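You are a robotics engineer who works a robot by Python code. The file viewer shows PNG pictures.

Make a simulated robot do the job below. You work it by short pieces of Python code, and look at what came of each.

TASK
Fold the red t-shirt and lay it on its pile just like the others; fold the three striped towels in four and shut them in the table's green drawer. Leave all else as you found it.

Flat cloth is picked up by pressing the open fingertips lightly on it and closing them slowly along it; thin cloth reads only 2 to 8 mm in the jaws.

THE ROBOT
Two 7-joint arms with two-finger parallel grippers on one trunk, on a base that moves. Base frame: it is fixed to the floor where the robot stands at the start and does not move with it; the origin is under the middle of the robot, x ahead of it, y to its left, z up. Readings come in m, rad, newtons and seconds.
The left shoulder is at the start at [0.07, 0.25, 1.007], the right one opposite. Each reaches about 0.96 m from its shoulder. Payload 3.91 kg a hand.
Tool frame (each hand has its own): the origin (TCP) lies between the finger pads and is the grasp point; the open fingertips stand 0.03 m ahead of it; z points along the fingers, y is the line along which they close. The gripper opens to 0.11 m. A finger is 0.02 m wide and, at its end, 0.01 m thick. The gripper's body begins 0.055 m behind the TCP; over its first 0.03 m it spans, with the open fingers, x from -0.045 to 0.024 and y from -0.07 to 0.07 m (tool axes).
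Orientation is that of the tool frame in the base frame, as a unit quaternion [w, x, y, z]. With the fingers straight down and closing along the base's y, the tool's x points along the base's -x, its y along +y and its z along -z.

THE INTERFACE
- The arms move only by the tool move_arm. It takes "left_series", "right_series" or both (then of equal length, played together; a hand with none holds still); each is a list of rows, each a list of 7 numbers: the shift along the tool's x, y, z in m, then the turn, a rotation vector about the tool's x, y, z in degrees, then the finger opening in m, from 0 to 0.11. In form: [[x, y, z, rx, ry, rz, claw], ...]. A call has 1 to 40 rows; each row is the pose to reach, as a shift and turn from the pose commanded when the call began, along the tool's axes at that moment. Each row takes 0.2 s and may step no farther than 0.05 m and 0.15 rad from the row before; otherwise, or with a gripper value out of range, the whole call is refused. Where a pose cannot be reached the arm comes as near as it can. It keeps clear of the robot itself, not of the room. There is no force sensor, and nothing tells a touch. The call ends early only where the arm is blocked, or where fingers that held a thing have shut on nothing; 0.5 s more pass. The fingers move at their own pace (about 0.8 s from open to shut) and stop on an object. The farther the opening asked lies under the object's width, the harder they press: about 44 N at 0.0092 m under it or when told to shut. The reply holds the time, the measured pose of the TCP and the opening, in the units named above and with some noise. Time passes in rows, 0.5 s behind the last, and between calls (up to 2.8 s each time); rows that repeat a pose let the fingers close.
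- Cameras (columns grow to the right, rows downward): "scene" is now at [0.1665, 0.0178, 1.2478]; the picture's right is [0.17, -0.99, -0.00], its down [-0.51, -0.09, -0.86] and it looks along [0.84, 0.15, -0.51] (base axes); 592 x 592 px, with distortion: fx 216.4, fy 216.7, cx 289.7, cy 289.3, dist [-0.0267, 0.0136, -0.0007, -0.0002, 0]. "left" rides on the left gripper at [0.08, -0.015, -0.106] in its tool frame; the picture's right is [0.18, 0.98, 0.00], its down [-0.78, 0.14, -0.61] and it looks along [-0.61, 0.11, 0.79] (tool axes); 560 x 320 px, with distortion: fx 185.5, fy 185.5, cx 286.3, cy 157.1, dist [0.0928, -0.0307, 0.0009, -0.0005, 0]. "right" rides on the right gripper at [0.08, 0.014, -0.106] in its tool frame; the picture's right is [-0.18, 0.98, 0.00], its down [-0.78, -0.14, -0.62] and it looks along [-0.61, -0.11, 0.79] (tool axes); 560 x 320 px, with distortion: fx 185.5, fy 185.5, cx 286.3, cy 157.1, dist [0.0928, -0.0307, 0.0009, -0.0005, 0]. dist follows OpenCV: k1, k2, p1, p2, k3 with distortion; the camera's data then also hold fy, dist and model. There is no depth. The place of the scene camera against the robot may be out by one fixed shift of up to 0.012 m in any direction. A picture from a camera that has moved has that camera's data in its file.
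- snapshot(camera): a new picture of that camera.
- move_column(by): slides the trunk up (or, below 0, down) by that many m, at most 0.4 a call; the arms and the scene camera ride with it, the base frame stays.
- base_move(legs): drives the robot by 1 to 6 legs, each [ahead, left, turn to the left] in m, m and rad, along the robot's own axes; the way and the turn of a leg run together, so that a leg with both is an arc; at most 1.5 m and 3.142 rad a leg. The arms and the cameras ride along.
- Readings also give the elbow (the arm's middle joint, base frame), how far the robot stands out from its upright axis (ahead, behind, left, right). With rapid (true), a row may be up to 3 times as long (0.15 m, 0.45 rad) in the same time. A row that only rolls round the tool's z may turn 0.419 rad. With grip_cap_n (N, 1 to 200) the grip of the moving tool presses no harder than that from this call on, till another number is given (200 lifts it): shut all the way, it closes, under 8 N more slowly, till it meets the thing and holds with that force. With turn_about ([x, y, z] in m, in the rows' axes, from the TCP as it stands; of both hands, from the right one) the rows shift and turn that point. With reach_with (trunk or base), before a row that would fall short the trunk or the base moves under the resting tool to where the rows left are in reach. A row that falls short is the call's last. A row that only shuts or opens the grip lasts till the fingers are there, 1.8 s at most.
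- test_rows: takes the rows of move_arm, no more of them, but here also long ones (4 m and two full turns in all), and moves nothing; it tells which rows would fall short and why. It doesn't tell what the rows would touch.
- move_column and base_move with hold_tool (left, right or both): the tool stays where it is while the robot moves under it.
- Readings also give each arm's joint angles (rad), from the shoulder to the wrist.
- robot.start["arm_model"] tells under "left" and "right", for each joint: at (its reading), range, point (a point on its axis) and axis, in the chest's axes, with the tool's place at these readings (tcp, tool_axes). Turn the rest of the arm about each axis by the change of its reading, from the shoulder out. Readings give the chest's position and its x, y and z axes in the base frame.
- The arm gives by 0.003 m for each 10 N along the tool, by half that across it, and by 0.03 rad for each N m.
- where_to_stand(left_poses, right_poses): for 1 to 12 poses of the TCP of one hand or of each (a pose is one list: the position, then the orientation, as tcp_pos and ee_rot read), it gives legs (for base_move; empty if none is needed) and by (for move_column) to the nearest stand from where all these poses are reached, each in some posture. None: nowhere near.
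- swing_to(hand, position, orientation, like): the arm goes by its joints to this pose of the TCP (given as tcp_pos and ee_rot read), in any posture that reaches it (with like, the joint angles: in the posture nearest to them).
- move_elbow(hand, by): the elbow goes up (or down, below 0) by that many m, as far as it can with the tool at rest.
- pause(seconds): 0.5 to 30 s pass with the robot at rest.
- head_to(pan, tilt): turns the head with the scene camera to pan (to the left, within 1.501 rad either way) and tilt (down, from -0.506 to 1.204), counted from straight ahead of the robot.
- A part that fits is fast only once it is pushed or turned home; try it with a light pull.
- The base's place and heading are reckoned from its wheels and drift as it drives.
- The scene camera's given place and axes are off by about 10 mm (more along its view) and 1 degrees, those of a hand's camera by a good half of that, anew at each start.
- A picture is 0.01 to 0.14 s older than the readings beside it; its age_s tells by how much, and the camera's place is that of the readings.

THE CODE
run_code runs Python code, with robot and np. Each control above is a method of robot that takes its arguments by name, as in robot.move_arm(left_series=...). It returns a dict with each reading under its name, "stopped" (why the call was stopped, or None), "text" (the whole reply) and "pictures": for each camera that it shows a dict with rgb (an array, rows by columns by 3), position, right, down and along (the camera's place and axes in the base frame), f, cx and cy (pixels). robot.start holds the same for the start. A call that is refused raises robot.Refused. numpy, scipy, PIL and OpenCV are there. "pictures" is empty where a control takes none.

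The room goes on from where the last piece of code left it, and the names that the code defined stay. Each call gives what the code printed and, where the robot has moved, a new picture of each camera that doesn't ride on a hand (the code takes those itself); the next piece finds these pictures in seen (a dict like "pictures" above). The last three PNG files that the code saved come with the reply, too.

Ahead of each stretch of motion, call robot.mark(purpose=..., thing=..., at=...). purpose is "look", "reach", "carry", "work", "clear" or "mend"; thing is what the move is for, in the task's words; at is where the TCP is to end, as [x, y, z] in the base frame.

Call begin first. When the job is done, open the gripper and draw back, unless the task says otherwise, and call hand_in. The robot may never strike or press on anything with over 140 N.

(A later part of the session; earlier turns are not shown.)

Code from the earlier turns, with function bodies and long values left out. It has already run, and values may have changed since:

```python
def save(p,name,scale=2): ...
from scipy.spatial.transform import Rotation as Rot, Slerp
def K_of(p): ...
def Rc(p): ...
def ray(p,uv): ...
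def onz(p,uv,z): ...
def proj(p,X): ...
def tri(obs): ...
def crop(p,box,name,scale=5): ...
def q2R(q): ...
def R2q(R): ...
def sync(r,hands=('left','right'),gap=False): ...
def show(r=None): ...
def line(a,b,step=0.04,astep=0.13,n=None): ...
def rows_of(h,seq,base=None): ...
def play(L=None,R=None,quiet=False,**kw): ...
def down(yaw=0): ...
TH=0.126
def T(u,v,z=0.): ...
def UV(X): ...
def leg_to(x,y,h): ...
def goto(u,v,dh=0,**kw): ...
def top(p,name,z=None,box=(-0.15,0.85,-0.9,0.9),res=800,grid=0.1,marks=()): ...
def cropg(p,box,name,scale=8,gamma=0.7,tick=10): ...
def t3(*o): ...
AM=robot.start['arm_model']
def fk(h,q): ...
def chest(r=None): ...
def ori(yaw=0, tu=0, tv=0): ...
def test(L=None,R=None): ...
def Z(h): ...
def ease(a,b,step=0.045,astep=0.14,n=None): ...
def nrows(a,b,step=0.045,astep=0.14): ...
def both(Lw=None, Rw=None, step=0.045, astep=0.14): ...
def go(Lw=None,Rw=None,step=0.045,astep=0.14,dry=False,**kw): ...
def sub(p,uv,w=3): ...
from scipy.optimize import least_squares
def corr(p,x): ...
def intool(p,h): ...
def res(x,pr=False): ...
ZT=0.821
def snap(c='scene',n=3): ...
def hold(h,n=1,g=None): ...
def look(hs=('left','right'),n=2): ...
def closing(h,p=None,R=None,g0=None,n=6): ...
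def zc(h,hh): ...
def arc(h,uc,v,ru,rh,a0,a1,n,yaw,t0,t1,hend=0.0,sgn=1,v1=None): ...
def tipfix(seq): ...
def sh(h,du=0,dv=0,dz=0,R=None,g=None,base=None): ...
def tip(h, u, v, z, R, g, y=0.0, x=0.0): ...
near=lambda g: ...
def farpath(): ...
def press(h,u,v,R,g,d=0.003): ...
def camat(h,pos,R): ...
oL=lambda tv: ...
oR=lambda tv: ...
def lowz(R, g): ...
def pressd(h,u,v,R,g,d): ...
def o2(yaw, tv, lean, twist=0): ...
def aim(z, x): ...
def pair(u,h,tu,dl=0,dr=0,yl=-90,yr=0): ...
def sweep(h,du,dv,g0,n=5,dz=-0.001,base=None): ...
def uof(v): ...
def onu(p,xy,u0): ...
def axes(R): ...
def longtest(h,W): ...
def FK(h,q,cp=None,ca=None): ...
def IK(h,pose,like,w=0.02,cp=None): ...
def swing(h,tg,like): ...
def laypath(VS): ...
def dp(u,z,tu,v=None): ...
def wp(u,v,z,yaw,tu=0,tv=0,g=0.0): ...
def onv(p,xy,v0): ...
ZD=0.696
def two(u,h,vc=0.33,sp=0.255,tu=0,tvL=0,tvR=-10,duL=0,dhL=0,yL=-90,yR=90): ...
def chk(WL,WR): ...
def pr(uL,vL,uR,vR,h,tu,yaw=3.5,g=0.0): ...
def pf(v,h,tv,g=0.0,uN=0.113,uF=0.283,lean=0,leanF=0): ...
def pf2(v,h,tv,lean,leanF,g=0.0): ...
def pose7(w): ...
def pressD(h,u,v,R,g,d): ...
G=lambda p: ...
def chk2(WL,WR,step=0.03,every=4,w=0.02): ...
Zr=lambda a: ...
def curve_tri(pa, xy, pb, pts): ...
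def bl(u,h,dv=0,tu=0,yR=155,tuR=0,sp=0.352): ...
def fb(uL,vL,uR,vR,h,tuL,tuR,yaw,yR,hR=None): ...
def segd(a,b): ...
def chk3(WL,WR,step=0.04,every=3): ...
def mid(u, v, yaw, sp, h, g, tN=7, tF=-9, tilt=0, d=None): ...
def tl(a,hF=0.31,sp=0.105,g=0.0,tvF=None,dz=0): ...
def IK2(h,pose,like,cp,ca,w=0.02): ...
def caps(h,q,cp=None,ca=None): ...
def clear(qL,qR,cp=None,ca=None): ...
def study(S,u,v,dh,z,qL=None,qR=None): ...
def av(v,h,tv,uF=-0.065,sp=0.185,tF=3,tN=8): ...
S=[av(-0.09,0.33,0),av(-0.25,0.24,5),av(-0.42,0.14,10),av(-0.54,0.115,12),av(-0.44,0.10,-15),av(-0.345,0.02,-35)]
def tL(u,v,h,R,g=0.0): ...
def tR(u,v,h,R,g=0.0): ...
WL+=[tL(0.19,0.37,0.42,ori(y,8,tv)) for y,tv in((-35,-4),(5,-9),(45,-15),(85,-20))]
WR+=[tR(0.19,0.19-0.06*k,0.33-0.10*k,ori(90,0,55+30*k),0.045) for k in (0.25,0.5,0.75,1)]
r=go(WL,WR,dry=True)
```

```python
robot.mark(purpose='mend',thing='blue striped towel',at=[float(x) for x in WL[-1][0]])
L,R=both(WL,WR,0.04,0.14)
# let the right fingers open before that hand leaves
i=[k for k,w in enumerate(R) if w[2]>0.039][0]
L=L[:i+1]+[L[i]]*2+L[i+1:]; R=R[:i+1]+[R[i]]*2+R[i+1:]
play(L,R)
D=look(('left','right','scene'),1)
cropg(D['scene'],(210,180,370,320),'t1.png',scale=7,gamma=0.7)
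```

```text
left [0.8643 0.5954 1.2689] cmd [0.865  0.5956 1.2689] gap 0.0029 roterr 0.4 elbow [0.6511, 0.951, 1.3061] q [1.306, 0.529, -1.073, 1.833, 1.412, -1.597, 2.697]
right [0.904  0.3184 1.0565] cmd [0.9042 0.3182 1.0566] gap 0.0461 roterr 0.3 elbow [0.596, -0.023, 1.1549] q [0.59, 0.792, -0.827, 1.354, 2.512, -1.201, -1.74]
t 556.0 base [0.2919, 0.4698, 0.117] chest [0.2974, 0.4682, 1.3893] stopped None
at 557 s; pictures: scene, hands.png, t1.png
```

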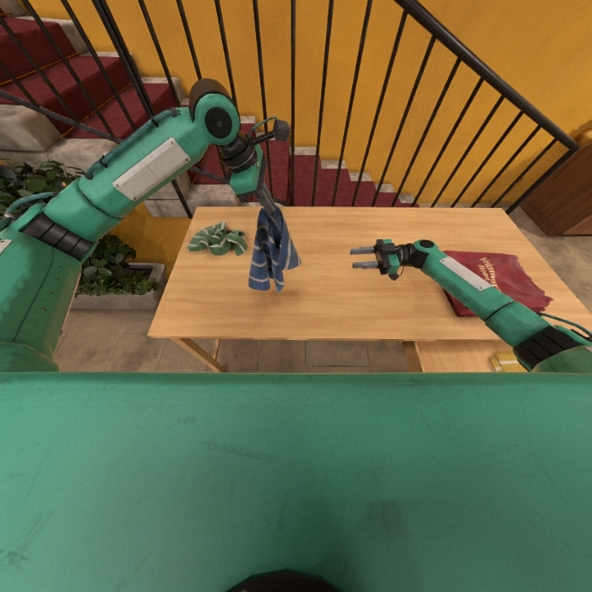

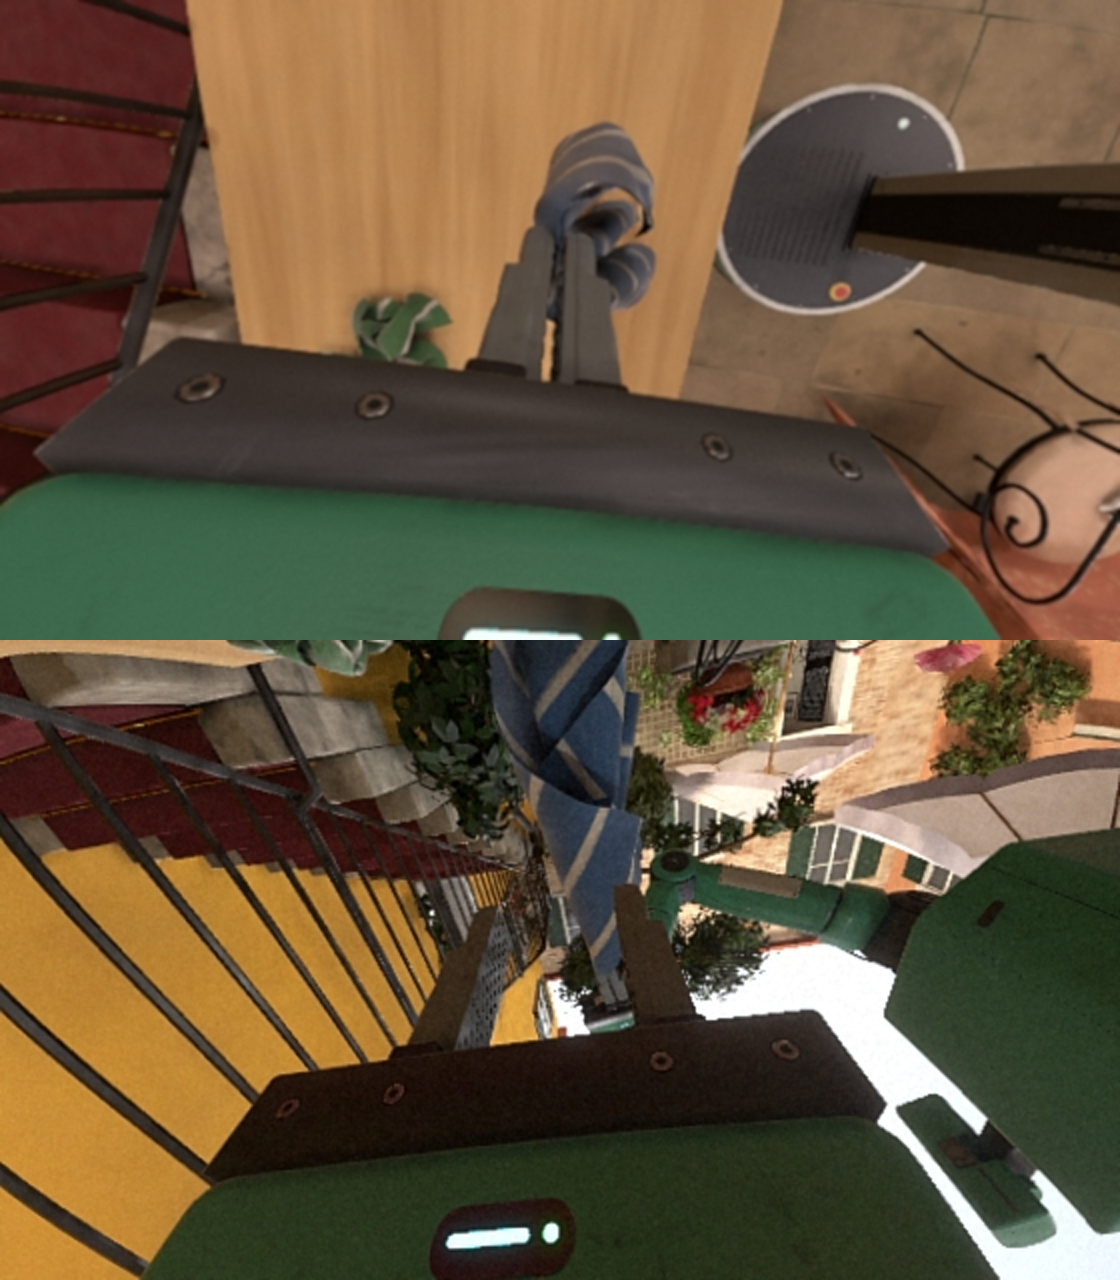

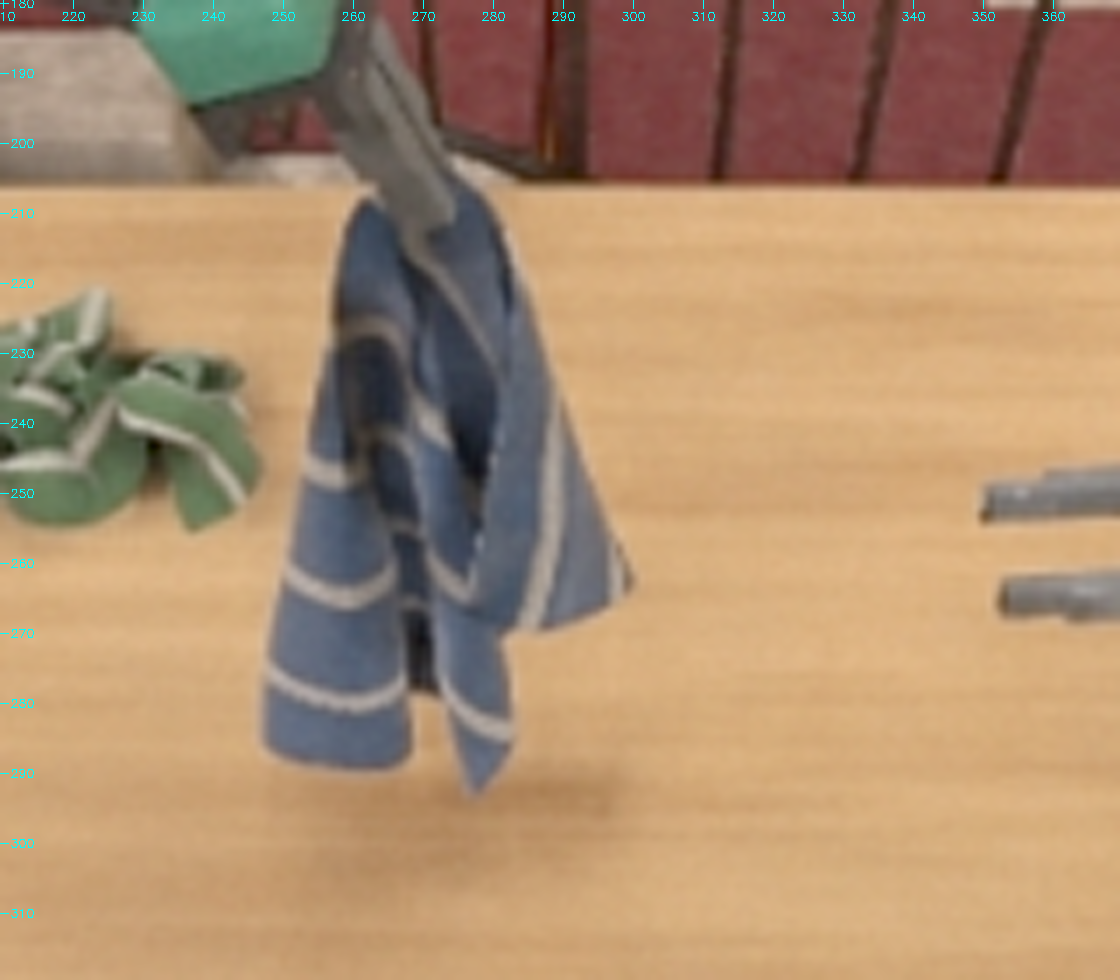

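```python
D=look(('left','right','scene'),2); HL4,HR4,HS4=D['left'],D['right'],D['scene']
cropg(HL4,(255,50,340,165),'t1.png',scale=9,gamma=0.6)
cropg(HR4,(235,0,335,190),'t2.png',scale=6,gamma=0.55)
cropg(HS4,(240,195,310,300),'t3.png',scale=10,gamma=0.6)
```

```text
at 559 s; pictures: t1.png, t2.png, t3.png
```

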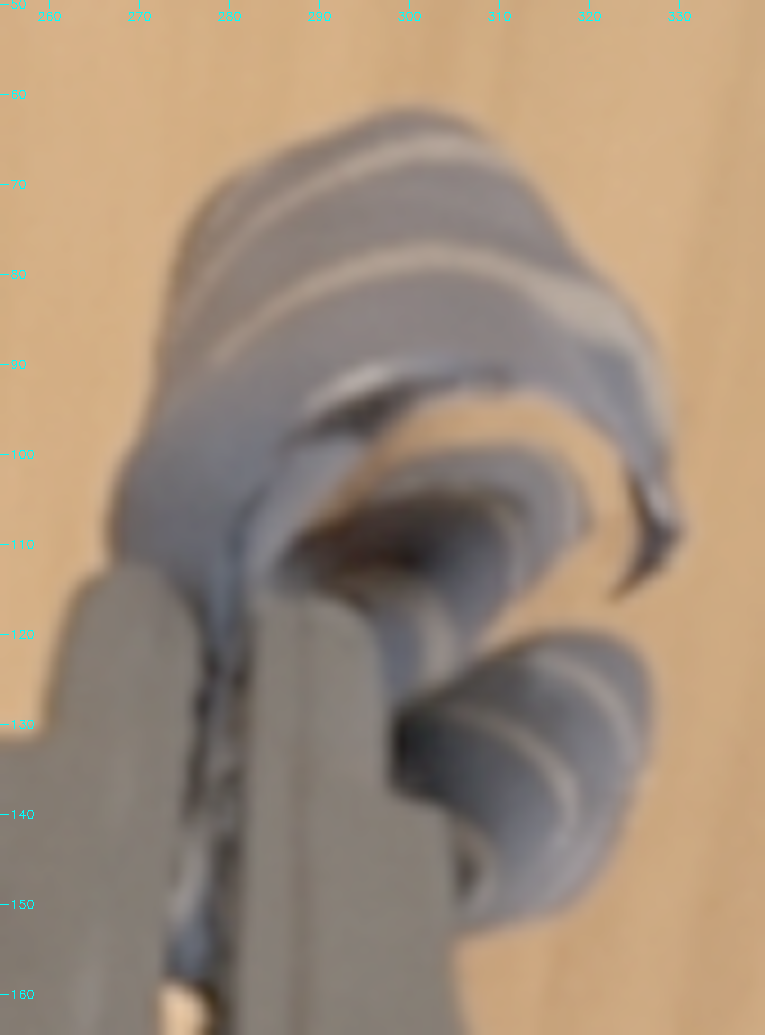

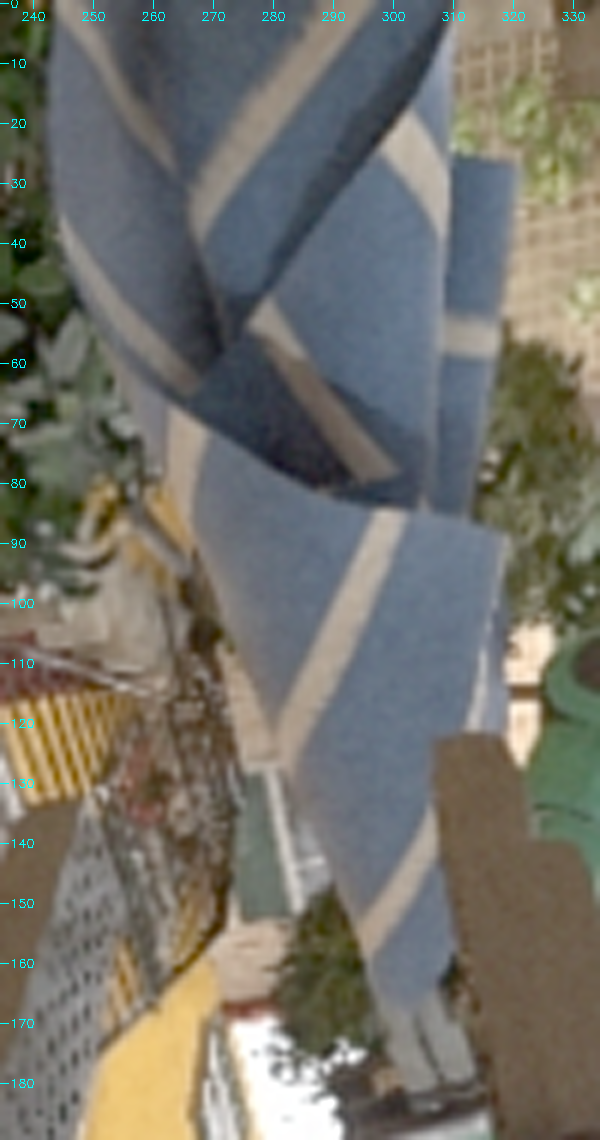

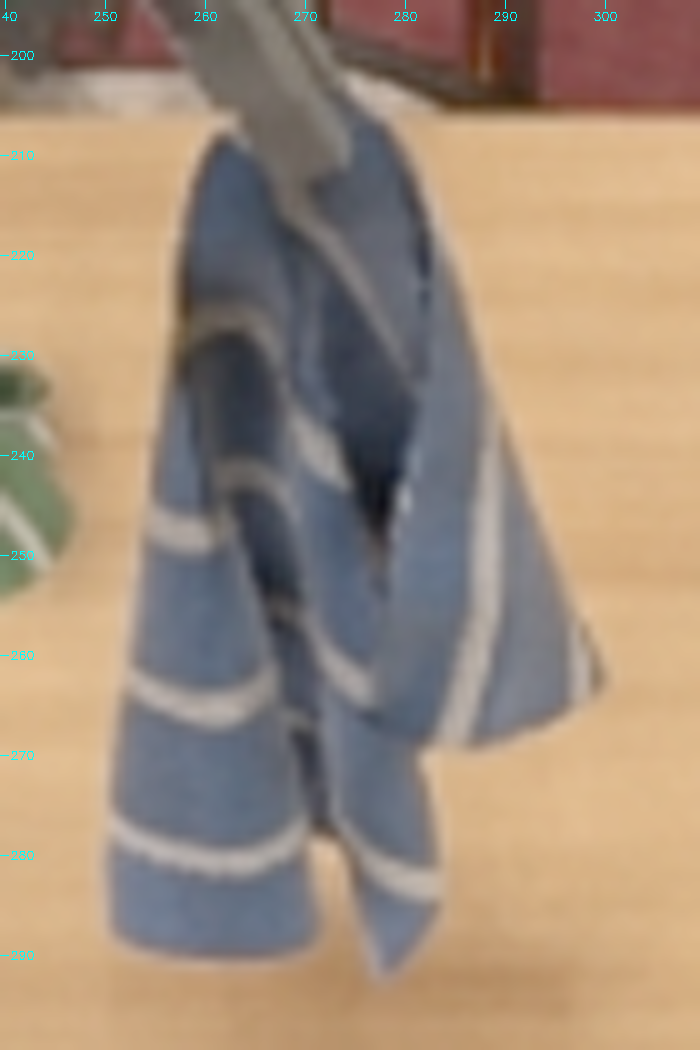

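```python
WL=[tL(0.19,0.50,0.41,ori(88,6,-14)),tL(0.19,0.57,0.375,ori(90,5,-10)),tL(0.19,0.51,0.315,ori(90,4,-8)),tL(0.19,0.43,0.262,ori(88,4,-6)),tL(0.19,0.37,0.245,ori(86,4,-5)),tL(0.19,0.32,0.255,ori(82,4,-5))]
WR=[tR(0.19,0.13+0.03*k,0.23-0.13*k,ori(90,0,85-17*k),0.045) for k in np.linspace(0,1,7)[1:]]
chk3(WL,WR,every=5); r=go(WL,WR,dry=True)
if 'every' in r['text']:
    robot.mark(purpose='mend',thing='blue striped towel',at=[float(x) for x in WL[-1][0]])
    go(WL,WR,step=0.03)
    D=look(('left','right','scene'),1)
    cropg(D['scene'],(210,220,370,330),'t1.png',scale=7,gamma=0.7)
```

```text
4 [ 1.26  0.82 -1.05  1.85  1.48 -1.67  2.52] 0.0 [ 0.6   0.77 -0.87  1.31  2.45 -1.18 -1.75] 0.0 (0.36, 'up', 'up')
9 [ 1.17  0.69 -1.18  1.81  1.3  -1.62  2.6 ] 0.0 [ 0.61  0.74 -0.92  1.27  2.37 -1.14 -1.75] 0.0 (0.33, 'fing', 'fing')
14 [ 1.17  0.37 -1.3   1.65  1.17 -1.61  2.67] 0.0 [ 0.62  0.7  -0.98  1.22  2.28 -1.09 -1.75] 0.0 (0.198, 'fing', 'fing')
15 [ 1.18  0.31 -1.3   1.62  1.17 -1.61  2.66] 0.0 [ 0.63  0.69 -0.99  1.21  2.26 -1.08 -1.75] 0.0 (0.187, 'fing', 'fing')
worst (0.187, 'fing', 'fing')
every row is in reach
left [0.8734 0.5388 1.1059] cmd [0.8742 0.5387 1.1058] gap 0.0029 roterr 0.2 elbow [0.674, 0.874, 1.245] q [1.175, 0.318, -1.292, 1.632, 1.161, -1.627, 2.667]
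right [0.8996 0.3497 0.9351] cmd [0.9002 0.35   0.9352] gap 0.0461 roterr 0.1 elbow [0.6139, 0.009, 1.139] q [0.628, 0.7, -1.0, 1.23, 2.26, -1.072, -1.749]
t 563.5 base [0.2919, 0.4698, 0.117] chest [0.2975, 0.4683, 1.3892] stopped None
at 564 s; pictures: scene, hands.png, t1.png
```

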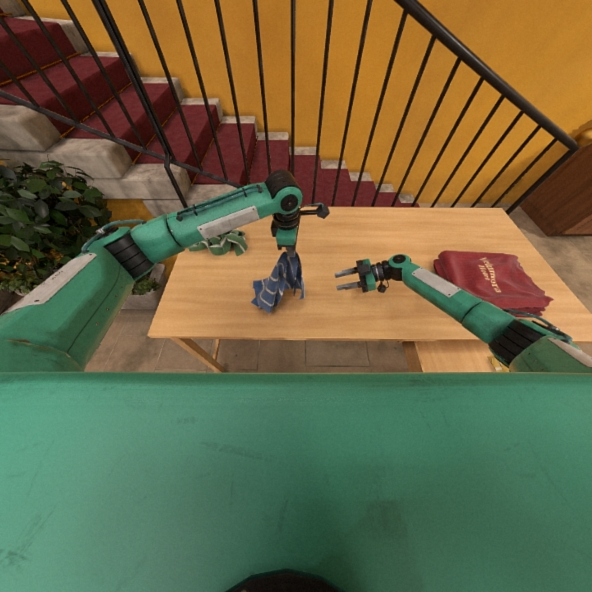

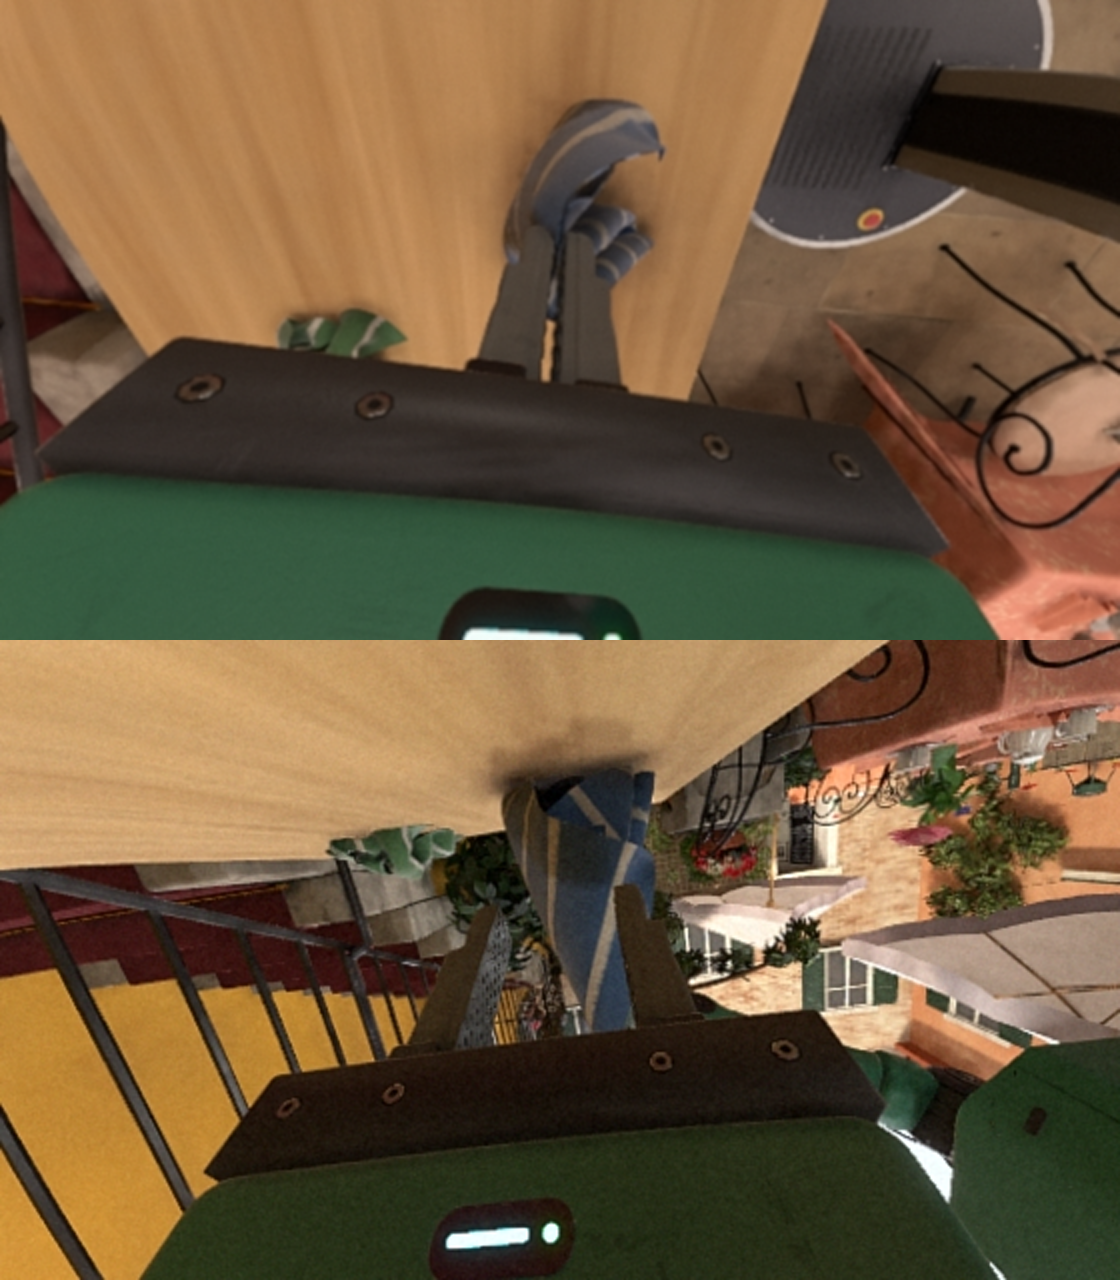

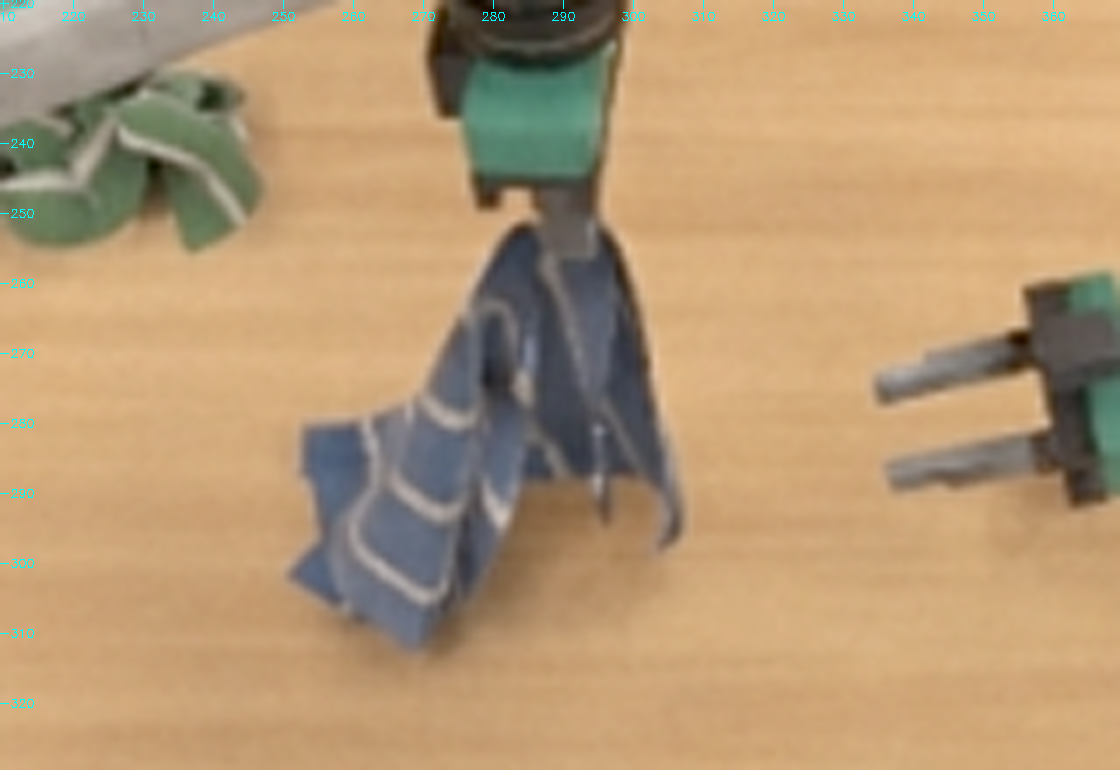

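```python
D=look(('left','right','scene'),2); HL5,HR5,HS5=D['left'],D['right'],D['scene']
cropg(HL5,(245,40,345,150),'t1.png',scale=9,gamma=0.6)
cropg(HR5,(240,55,340,200),'t2.png',scale=7,gamma=0.55)
cropg(HS5,(270,245,320,305),'t3.png',scale=16,gamma=0.6)
```

```text
at 567 s; pictures: t1.png, t2.png, t3.png
```

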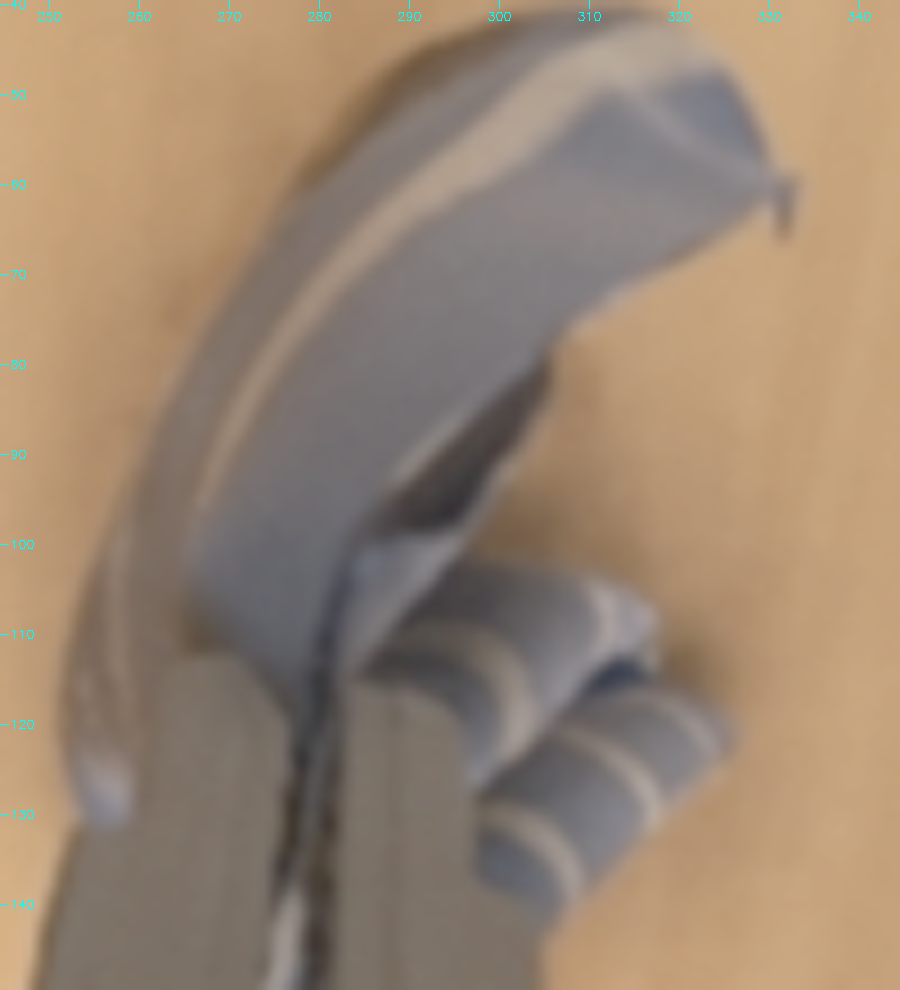

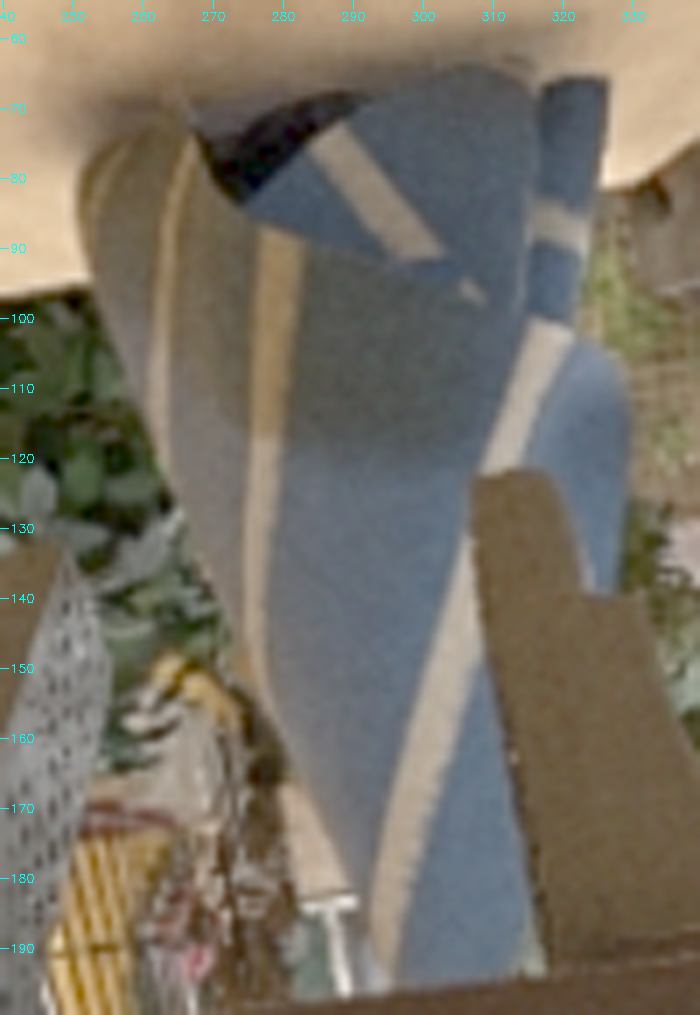

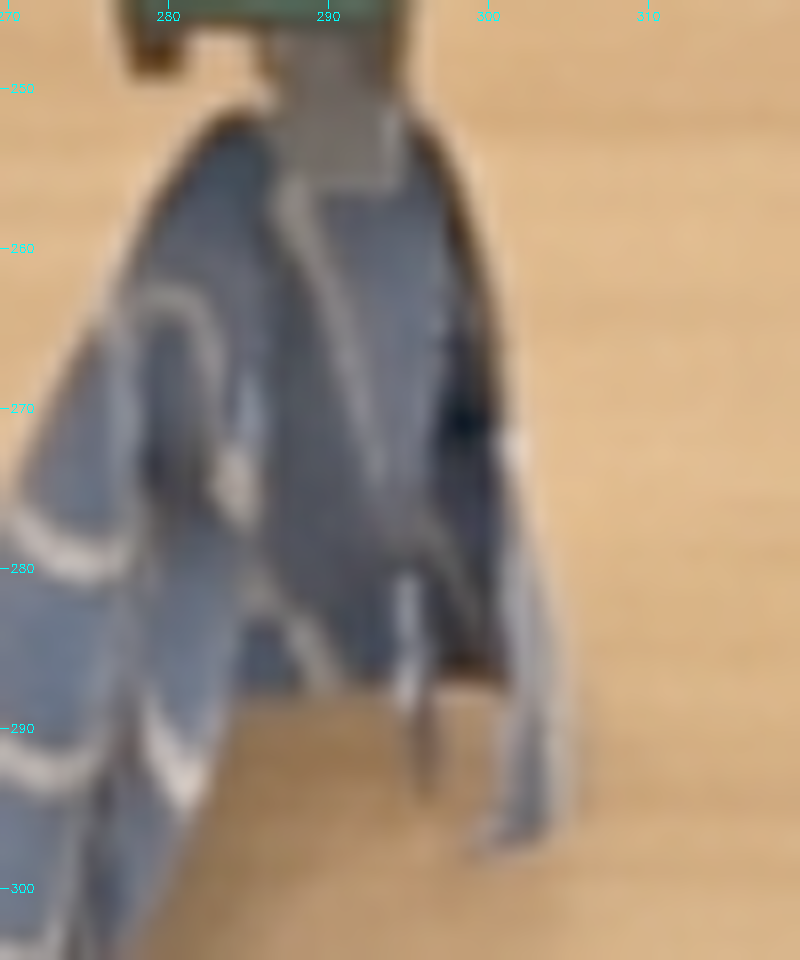

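```python
WL=[tL(0.19,0.34,0.33,ori(82,3,2)),tL(0.19,0.37,0.42,ori(82,3,6))]
WR=[tR(0.17,0.15,0.16,ori(90,0,74),0.045),tR(0.15,0.14,0.23,ori(90,0,82),0.045)]
r=go(WL,WR,dry=True)
if 'every' in r['text']:
    robot.mark(purpose='mend',thing='blue striped towel',at=[float(x) for x in WL[-1][0]])
    go(WL,WR,step=0.03)
    D=look(('left','right','scene'),1)
    cropg(D['scene'],(210,180,370,320),'t1.png',scale=7,gamma=0.7)
```

```text
every row is in reach
left [0.8675 0.5819 1.2708] cmd [0.8691 0.5826 1.2708] gap 0.0029 roterr 0.3 elbow [0.6939, 0.8921, 1.4141] q [1.628, 0.361, -1.459, 1.649, 1.548, -1.784, 2.716]
right [0.8617 0.3231 1.0584] cmd [0.8633 0.3233 1.0582] gap 0.0461 roterr 0.2 elbow [0.572, -0.0509, 1.167] q [0.534, 0.881, -0.852, 1.531, 2.496, -1.091, -1.714]
t 569.4 base [0.2919, 0.4698, 0.117] chest [0.2972, 0.4676, 1.3893] stopped None
at 570 s; pictures: scene, hands.png, t1.png
```

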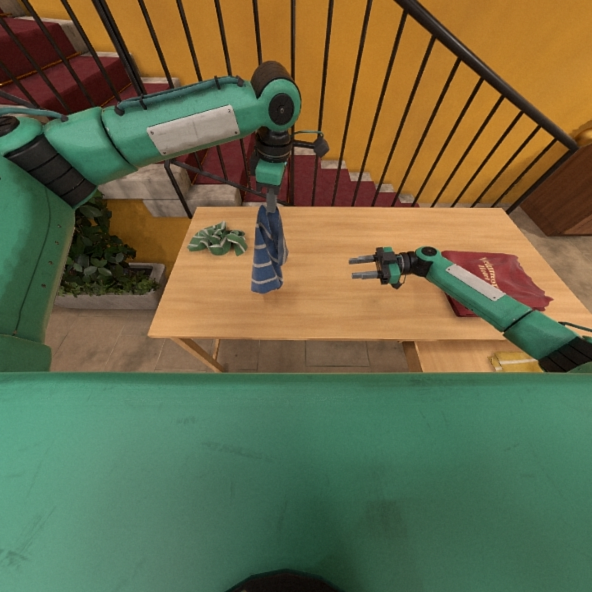

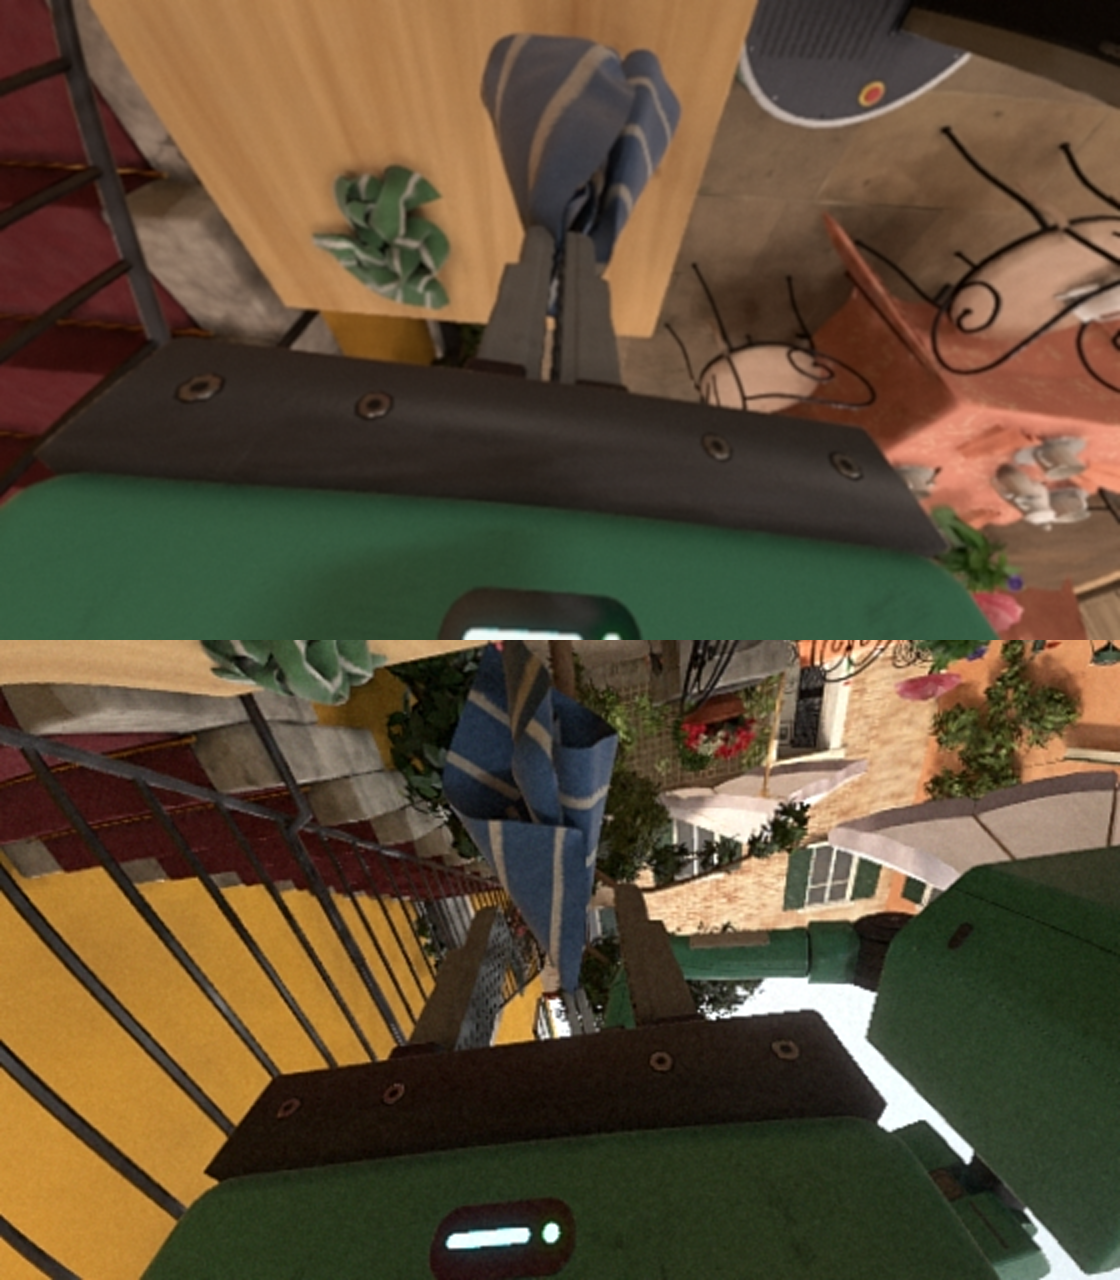

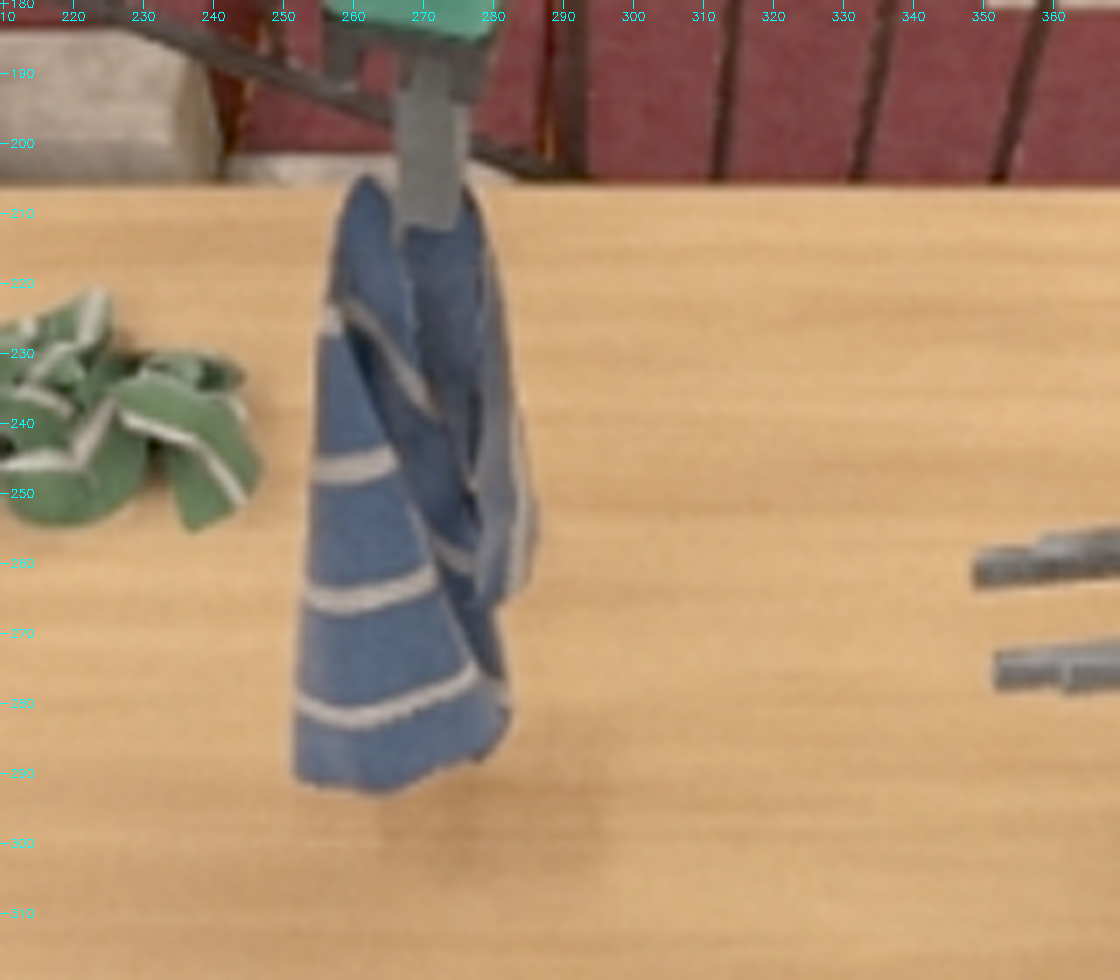

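```python
WL=[tL(0.21,0.38,0.42,ori(86,0,-28)),tL(0.23,0.39,0.42,ori(88,0,-62))]
WR=[tR(0.13,0.14,0.24,Zr(-10)*ori(90,0,84),0.045),tR(0.11,0.14,0.25,Zr(-20)*ori(90,0,86),0.045)]
chk3(WL,WR); r=go(WL,WR,dry=True)
if 'every' in r['text']:
    robot.mark(purpose='mend',thing='blue striped towel',at=[float(x) for x in WL[-1][0]])
    go(WL,WR,astep=0.11)
    D=look(('left','right','scene'),1)
    cropg(D['scene'],(210,180,370,320),'t1.png',scale=7,gamma=0.7)
```

```text
2 [ 1.51  0.51 -1.32  1.67  1.62 -1.56  2.63] 0.0 [ 0.45  0.93 -0.81  1.62  2.53 -0.95 -1.73] 0.0 (0.271, 'fing', 'fing')
5 [ 1.35  0.63 -1.18  1.68  1.74 -1.33  2.51] 0.0 [ 0.35  0.97 -0.76  1.73  2.58 -0.81 -1.75] 0.0 (0.279, 'fing', 'fing')
8 [ 1.15  0.7  -1.02  1.65  1.92 -1.14  2.3 ] 0.0 [ 0.24  1.   -0.7   1.83  2.62 -0.67 -1.8 ] 0.0 (0.288, 'fing', 'fing')
9 [ 1.08  0.7  -0.96  1.63  2.   -1.09  2.21] 0.0 [ 0.2   1.01 -0.67  1.86  2.64 -0.63 -1.81] 0.0 (0.292, 'fing', 'fing')
worst (0.266, 'fing', 'fing')
every row is in reach
left [0.9026 0.6367 1.2553] cmd [0.9041 0.6371 1.2551] gap 0.0029 roterr 0.2 elbow [0.582, 1.0049, 1.2509] q [1.082, 0.71, -0.965, 1.646, 2.004, -1.087, 2.22]
right [0.8116 0.3188 1.0762] cmd [0.8132 0.3185 1.0761] gap 0.0461 roterr 0.5 elbow [0.47, -0.081, 1.1479] q [0.101, 0.939, -0.511, 1.876, 2.445, -0.682, -1.663]
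t 575.0 base [0.2919, 0.4698, 0.117] chest [0.2965, 0.4685, 1.3883] stopped None
at 576 s; pictures: scene, hands.png, t1.png
```

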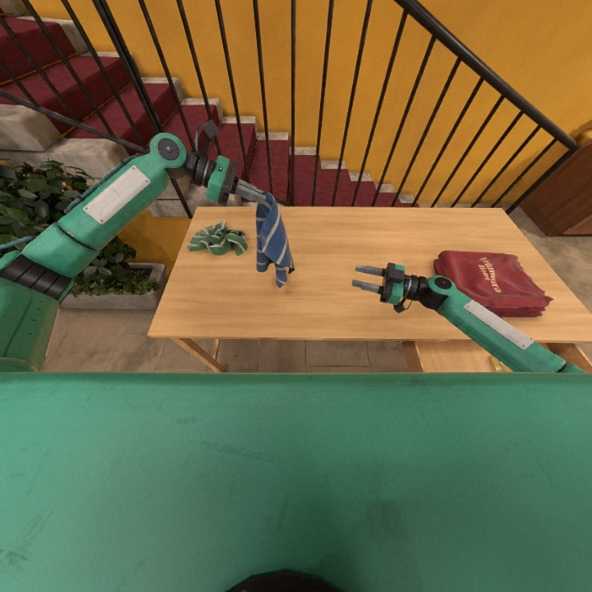

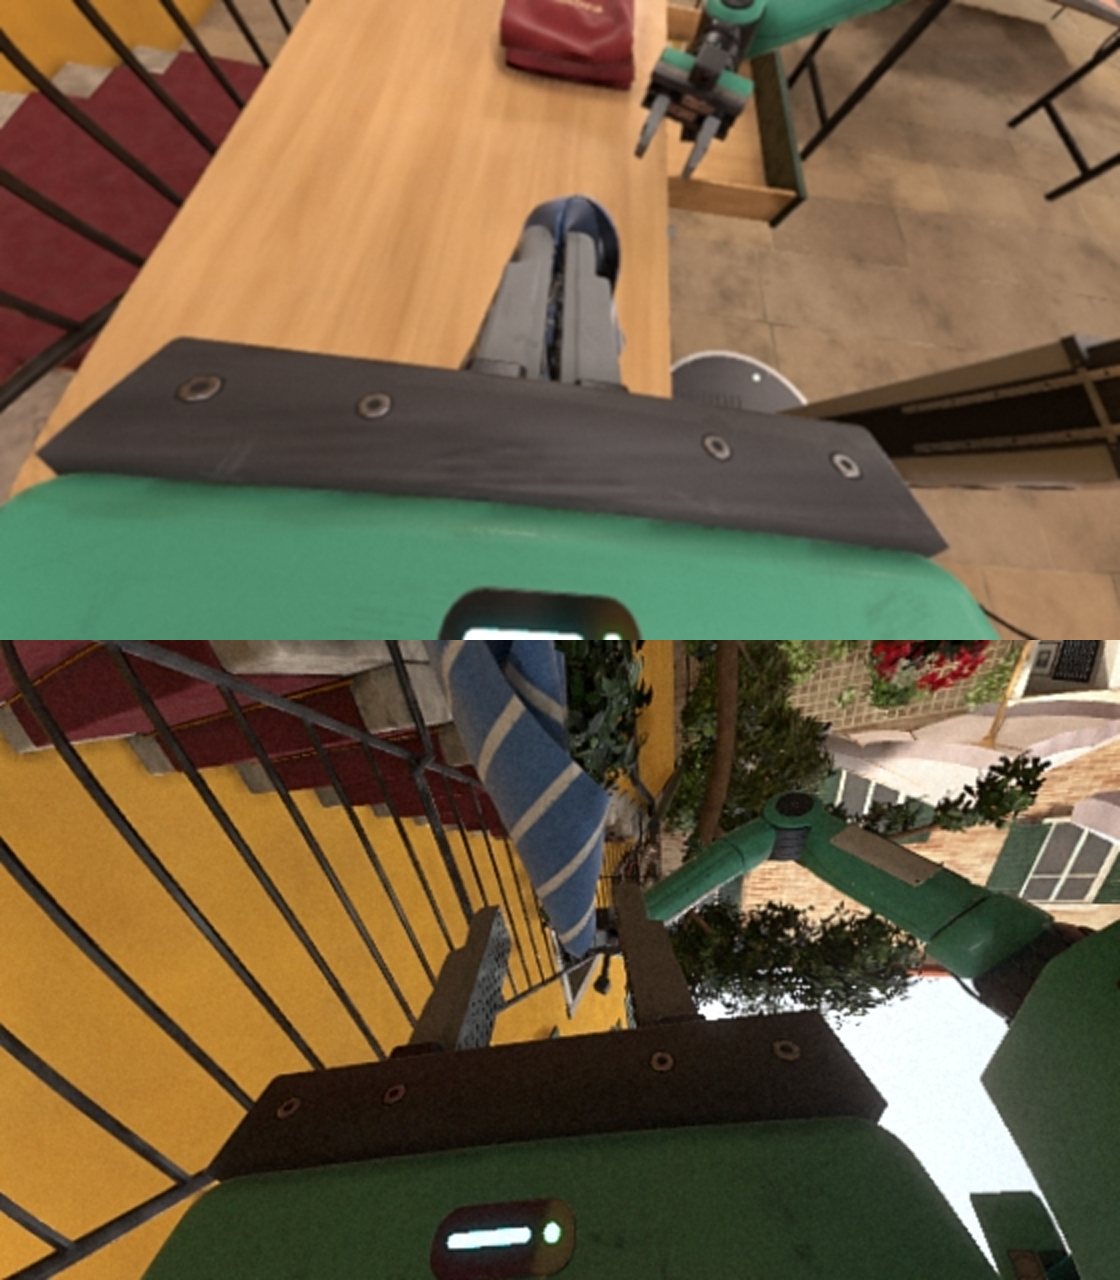

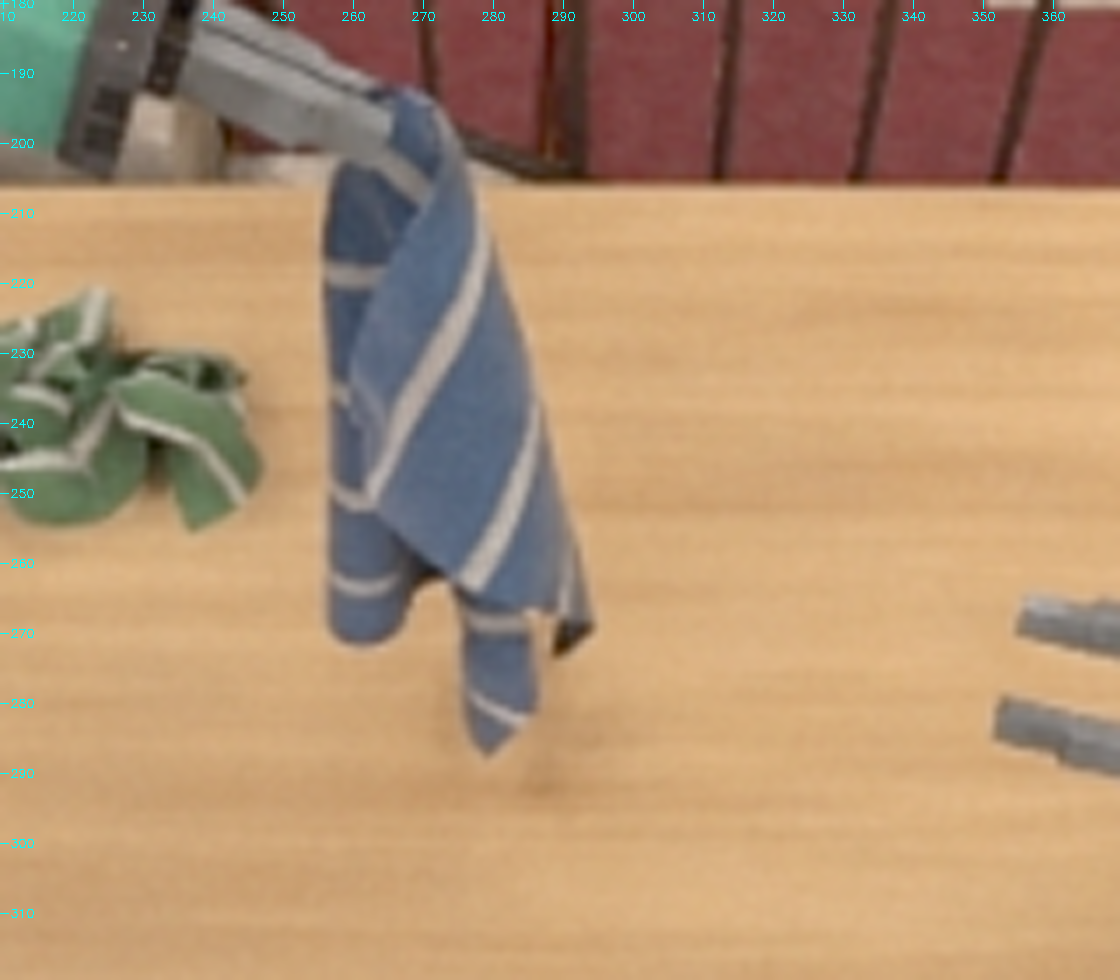

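```python
WL=[tL(0.20,0.38,0.64,ori(88,0,-62))]
WR=[tR(0.17,0.19,0.235,ori(90,0,108),0.045)]
chk3(WL,WR); r=go(WL,WR,dry=True)
if 'every' in r['text']:
    robot.mark(purpose='mend',thing='blue striped towel',at=[float(x) for x in WR[-1][0]])
    go(WL,WR,step=0.035)
```

```text
2 [ 1.25  0.7  -0.93  1.68  2.04 -1.16  2.4 ] 0.0 [ 0.24  0.72 -0.54  1.59  2.53 -1.01 -1.76] 0.0 (0.335, 'fing', 'fing')
5 [ 1.44  0.66 -0.9   1.64  2.09 -1.24  2.55] 0.0 [ 0.4   0.53 -0.59  1.26  2.6  -1.34 -1.84] 0.0 (0.36, 'up', 'up')
worst (0.301, 'fing', 'fing')
every row is in reach
left [0.8752 0.6228 1.4751] cmd [0.8756 0.6234 1.4751] gap 0.0029 roterr 0.3 elbow [0.6231, 0.9979, 1.359] q [1.436, 0.668, -0.894, 1.658, 2.089, -1.239, 2.56]
right [0.875 0.378 1.05 ] cmd [0.8767 0.3766 1.0497] gap 0.0461 roterr 0.3 elbow [0.552, 0.072, 1.0579] q [0.353, 0.475, -0.473, 1.283, 2.499, -1.372, -1.787]
t 579.0 base [0.2919, 0.4698, 0.117] chest [0.2969, 0.4692, 1.3897] stopped None
at 579 s; pictures: scene
```

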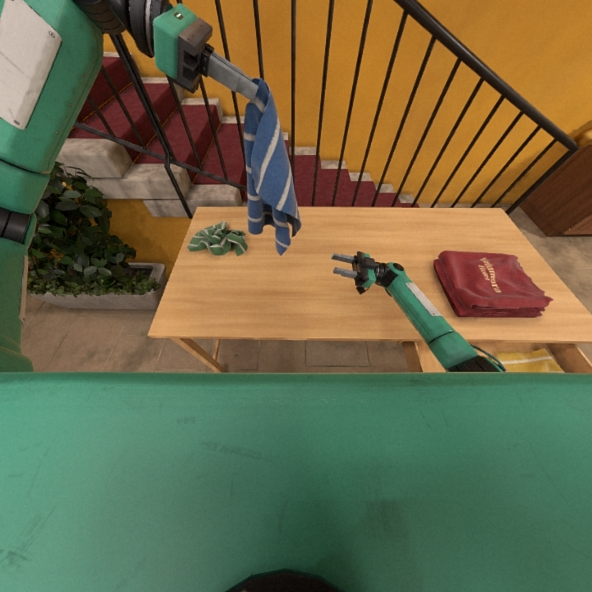

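```python
D=look(('right','scene'),1); HR6,HS6=D['right'],D['scene']
cropg(HR6,(200,20,360,200),'t1.png',scale=5,gamma=0.55)
cropg(HS6,(230,150,330,270),'t2.png',scale=8,gamma=0.6)
```

```text
at 579 s; pictures: hands.png, t1.png, t2.png
```

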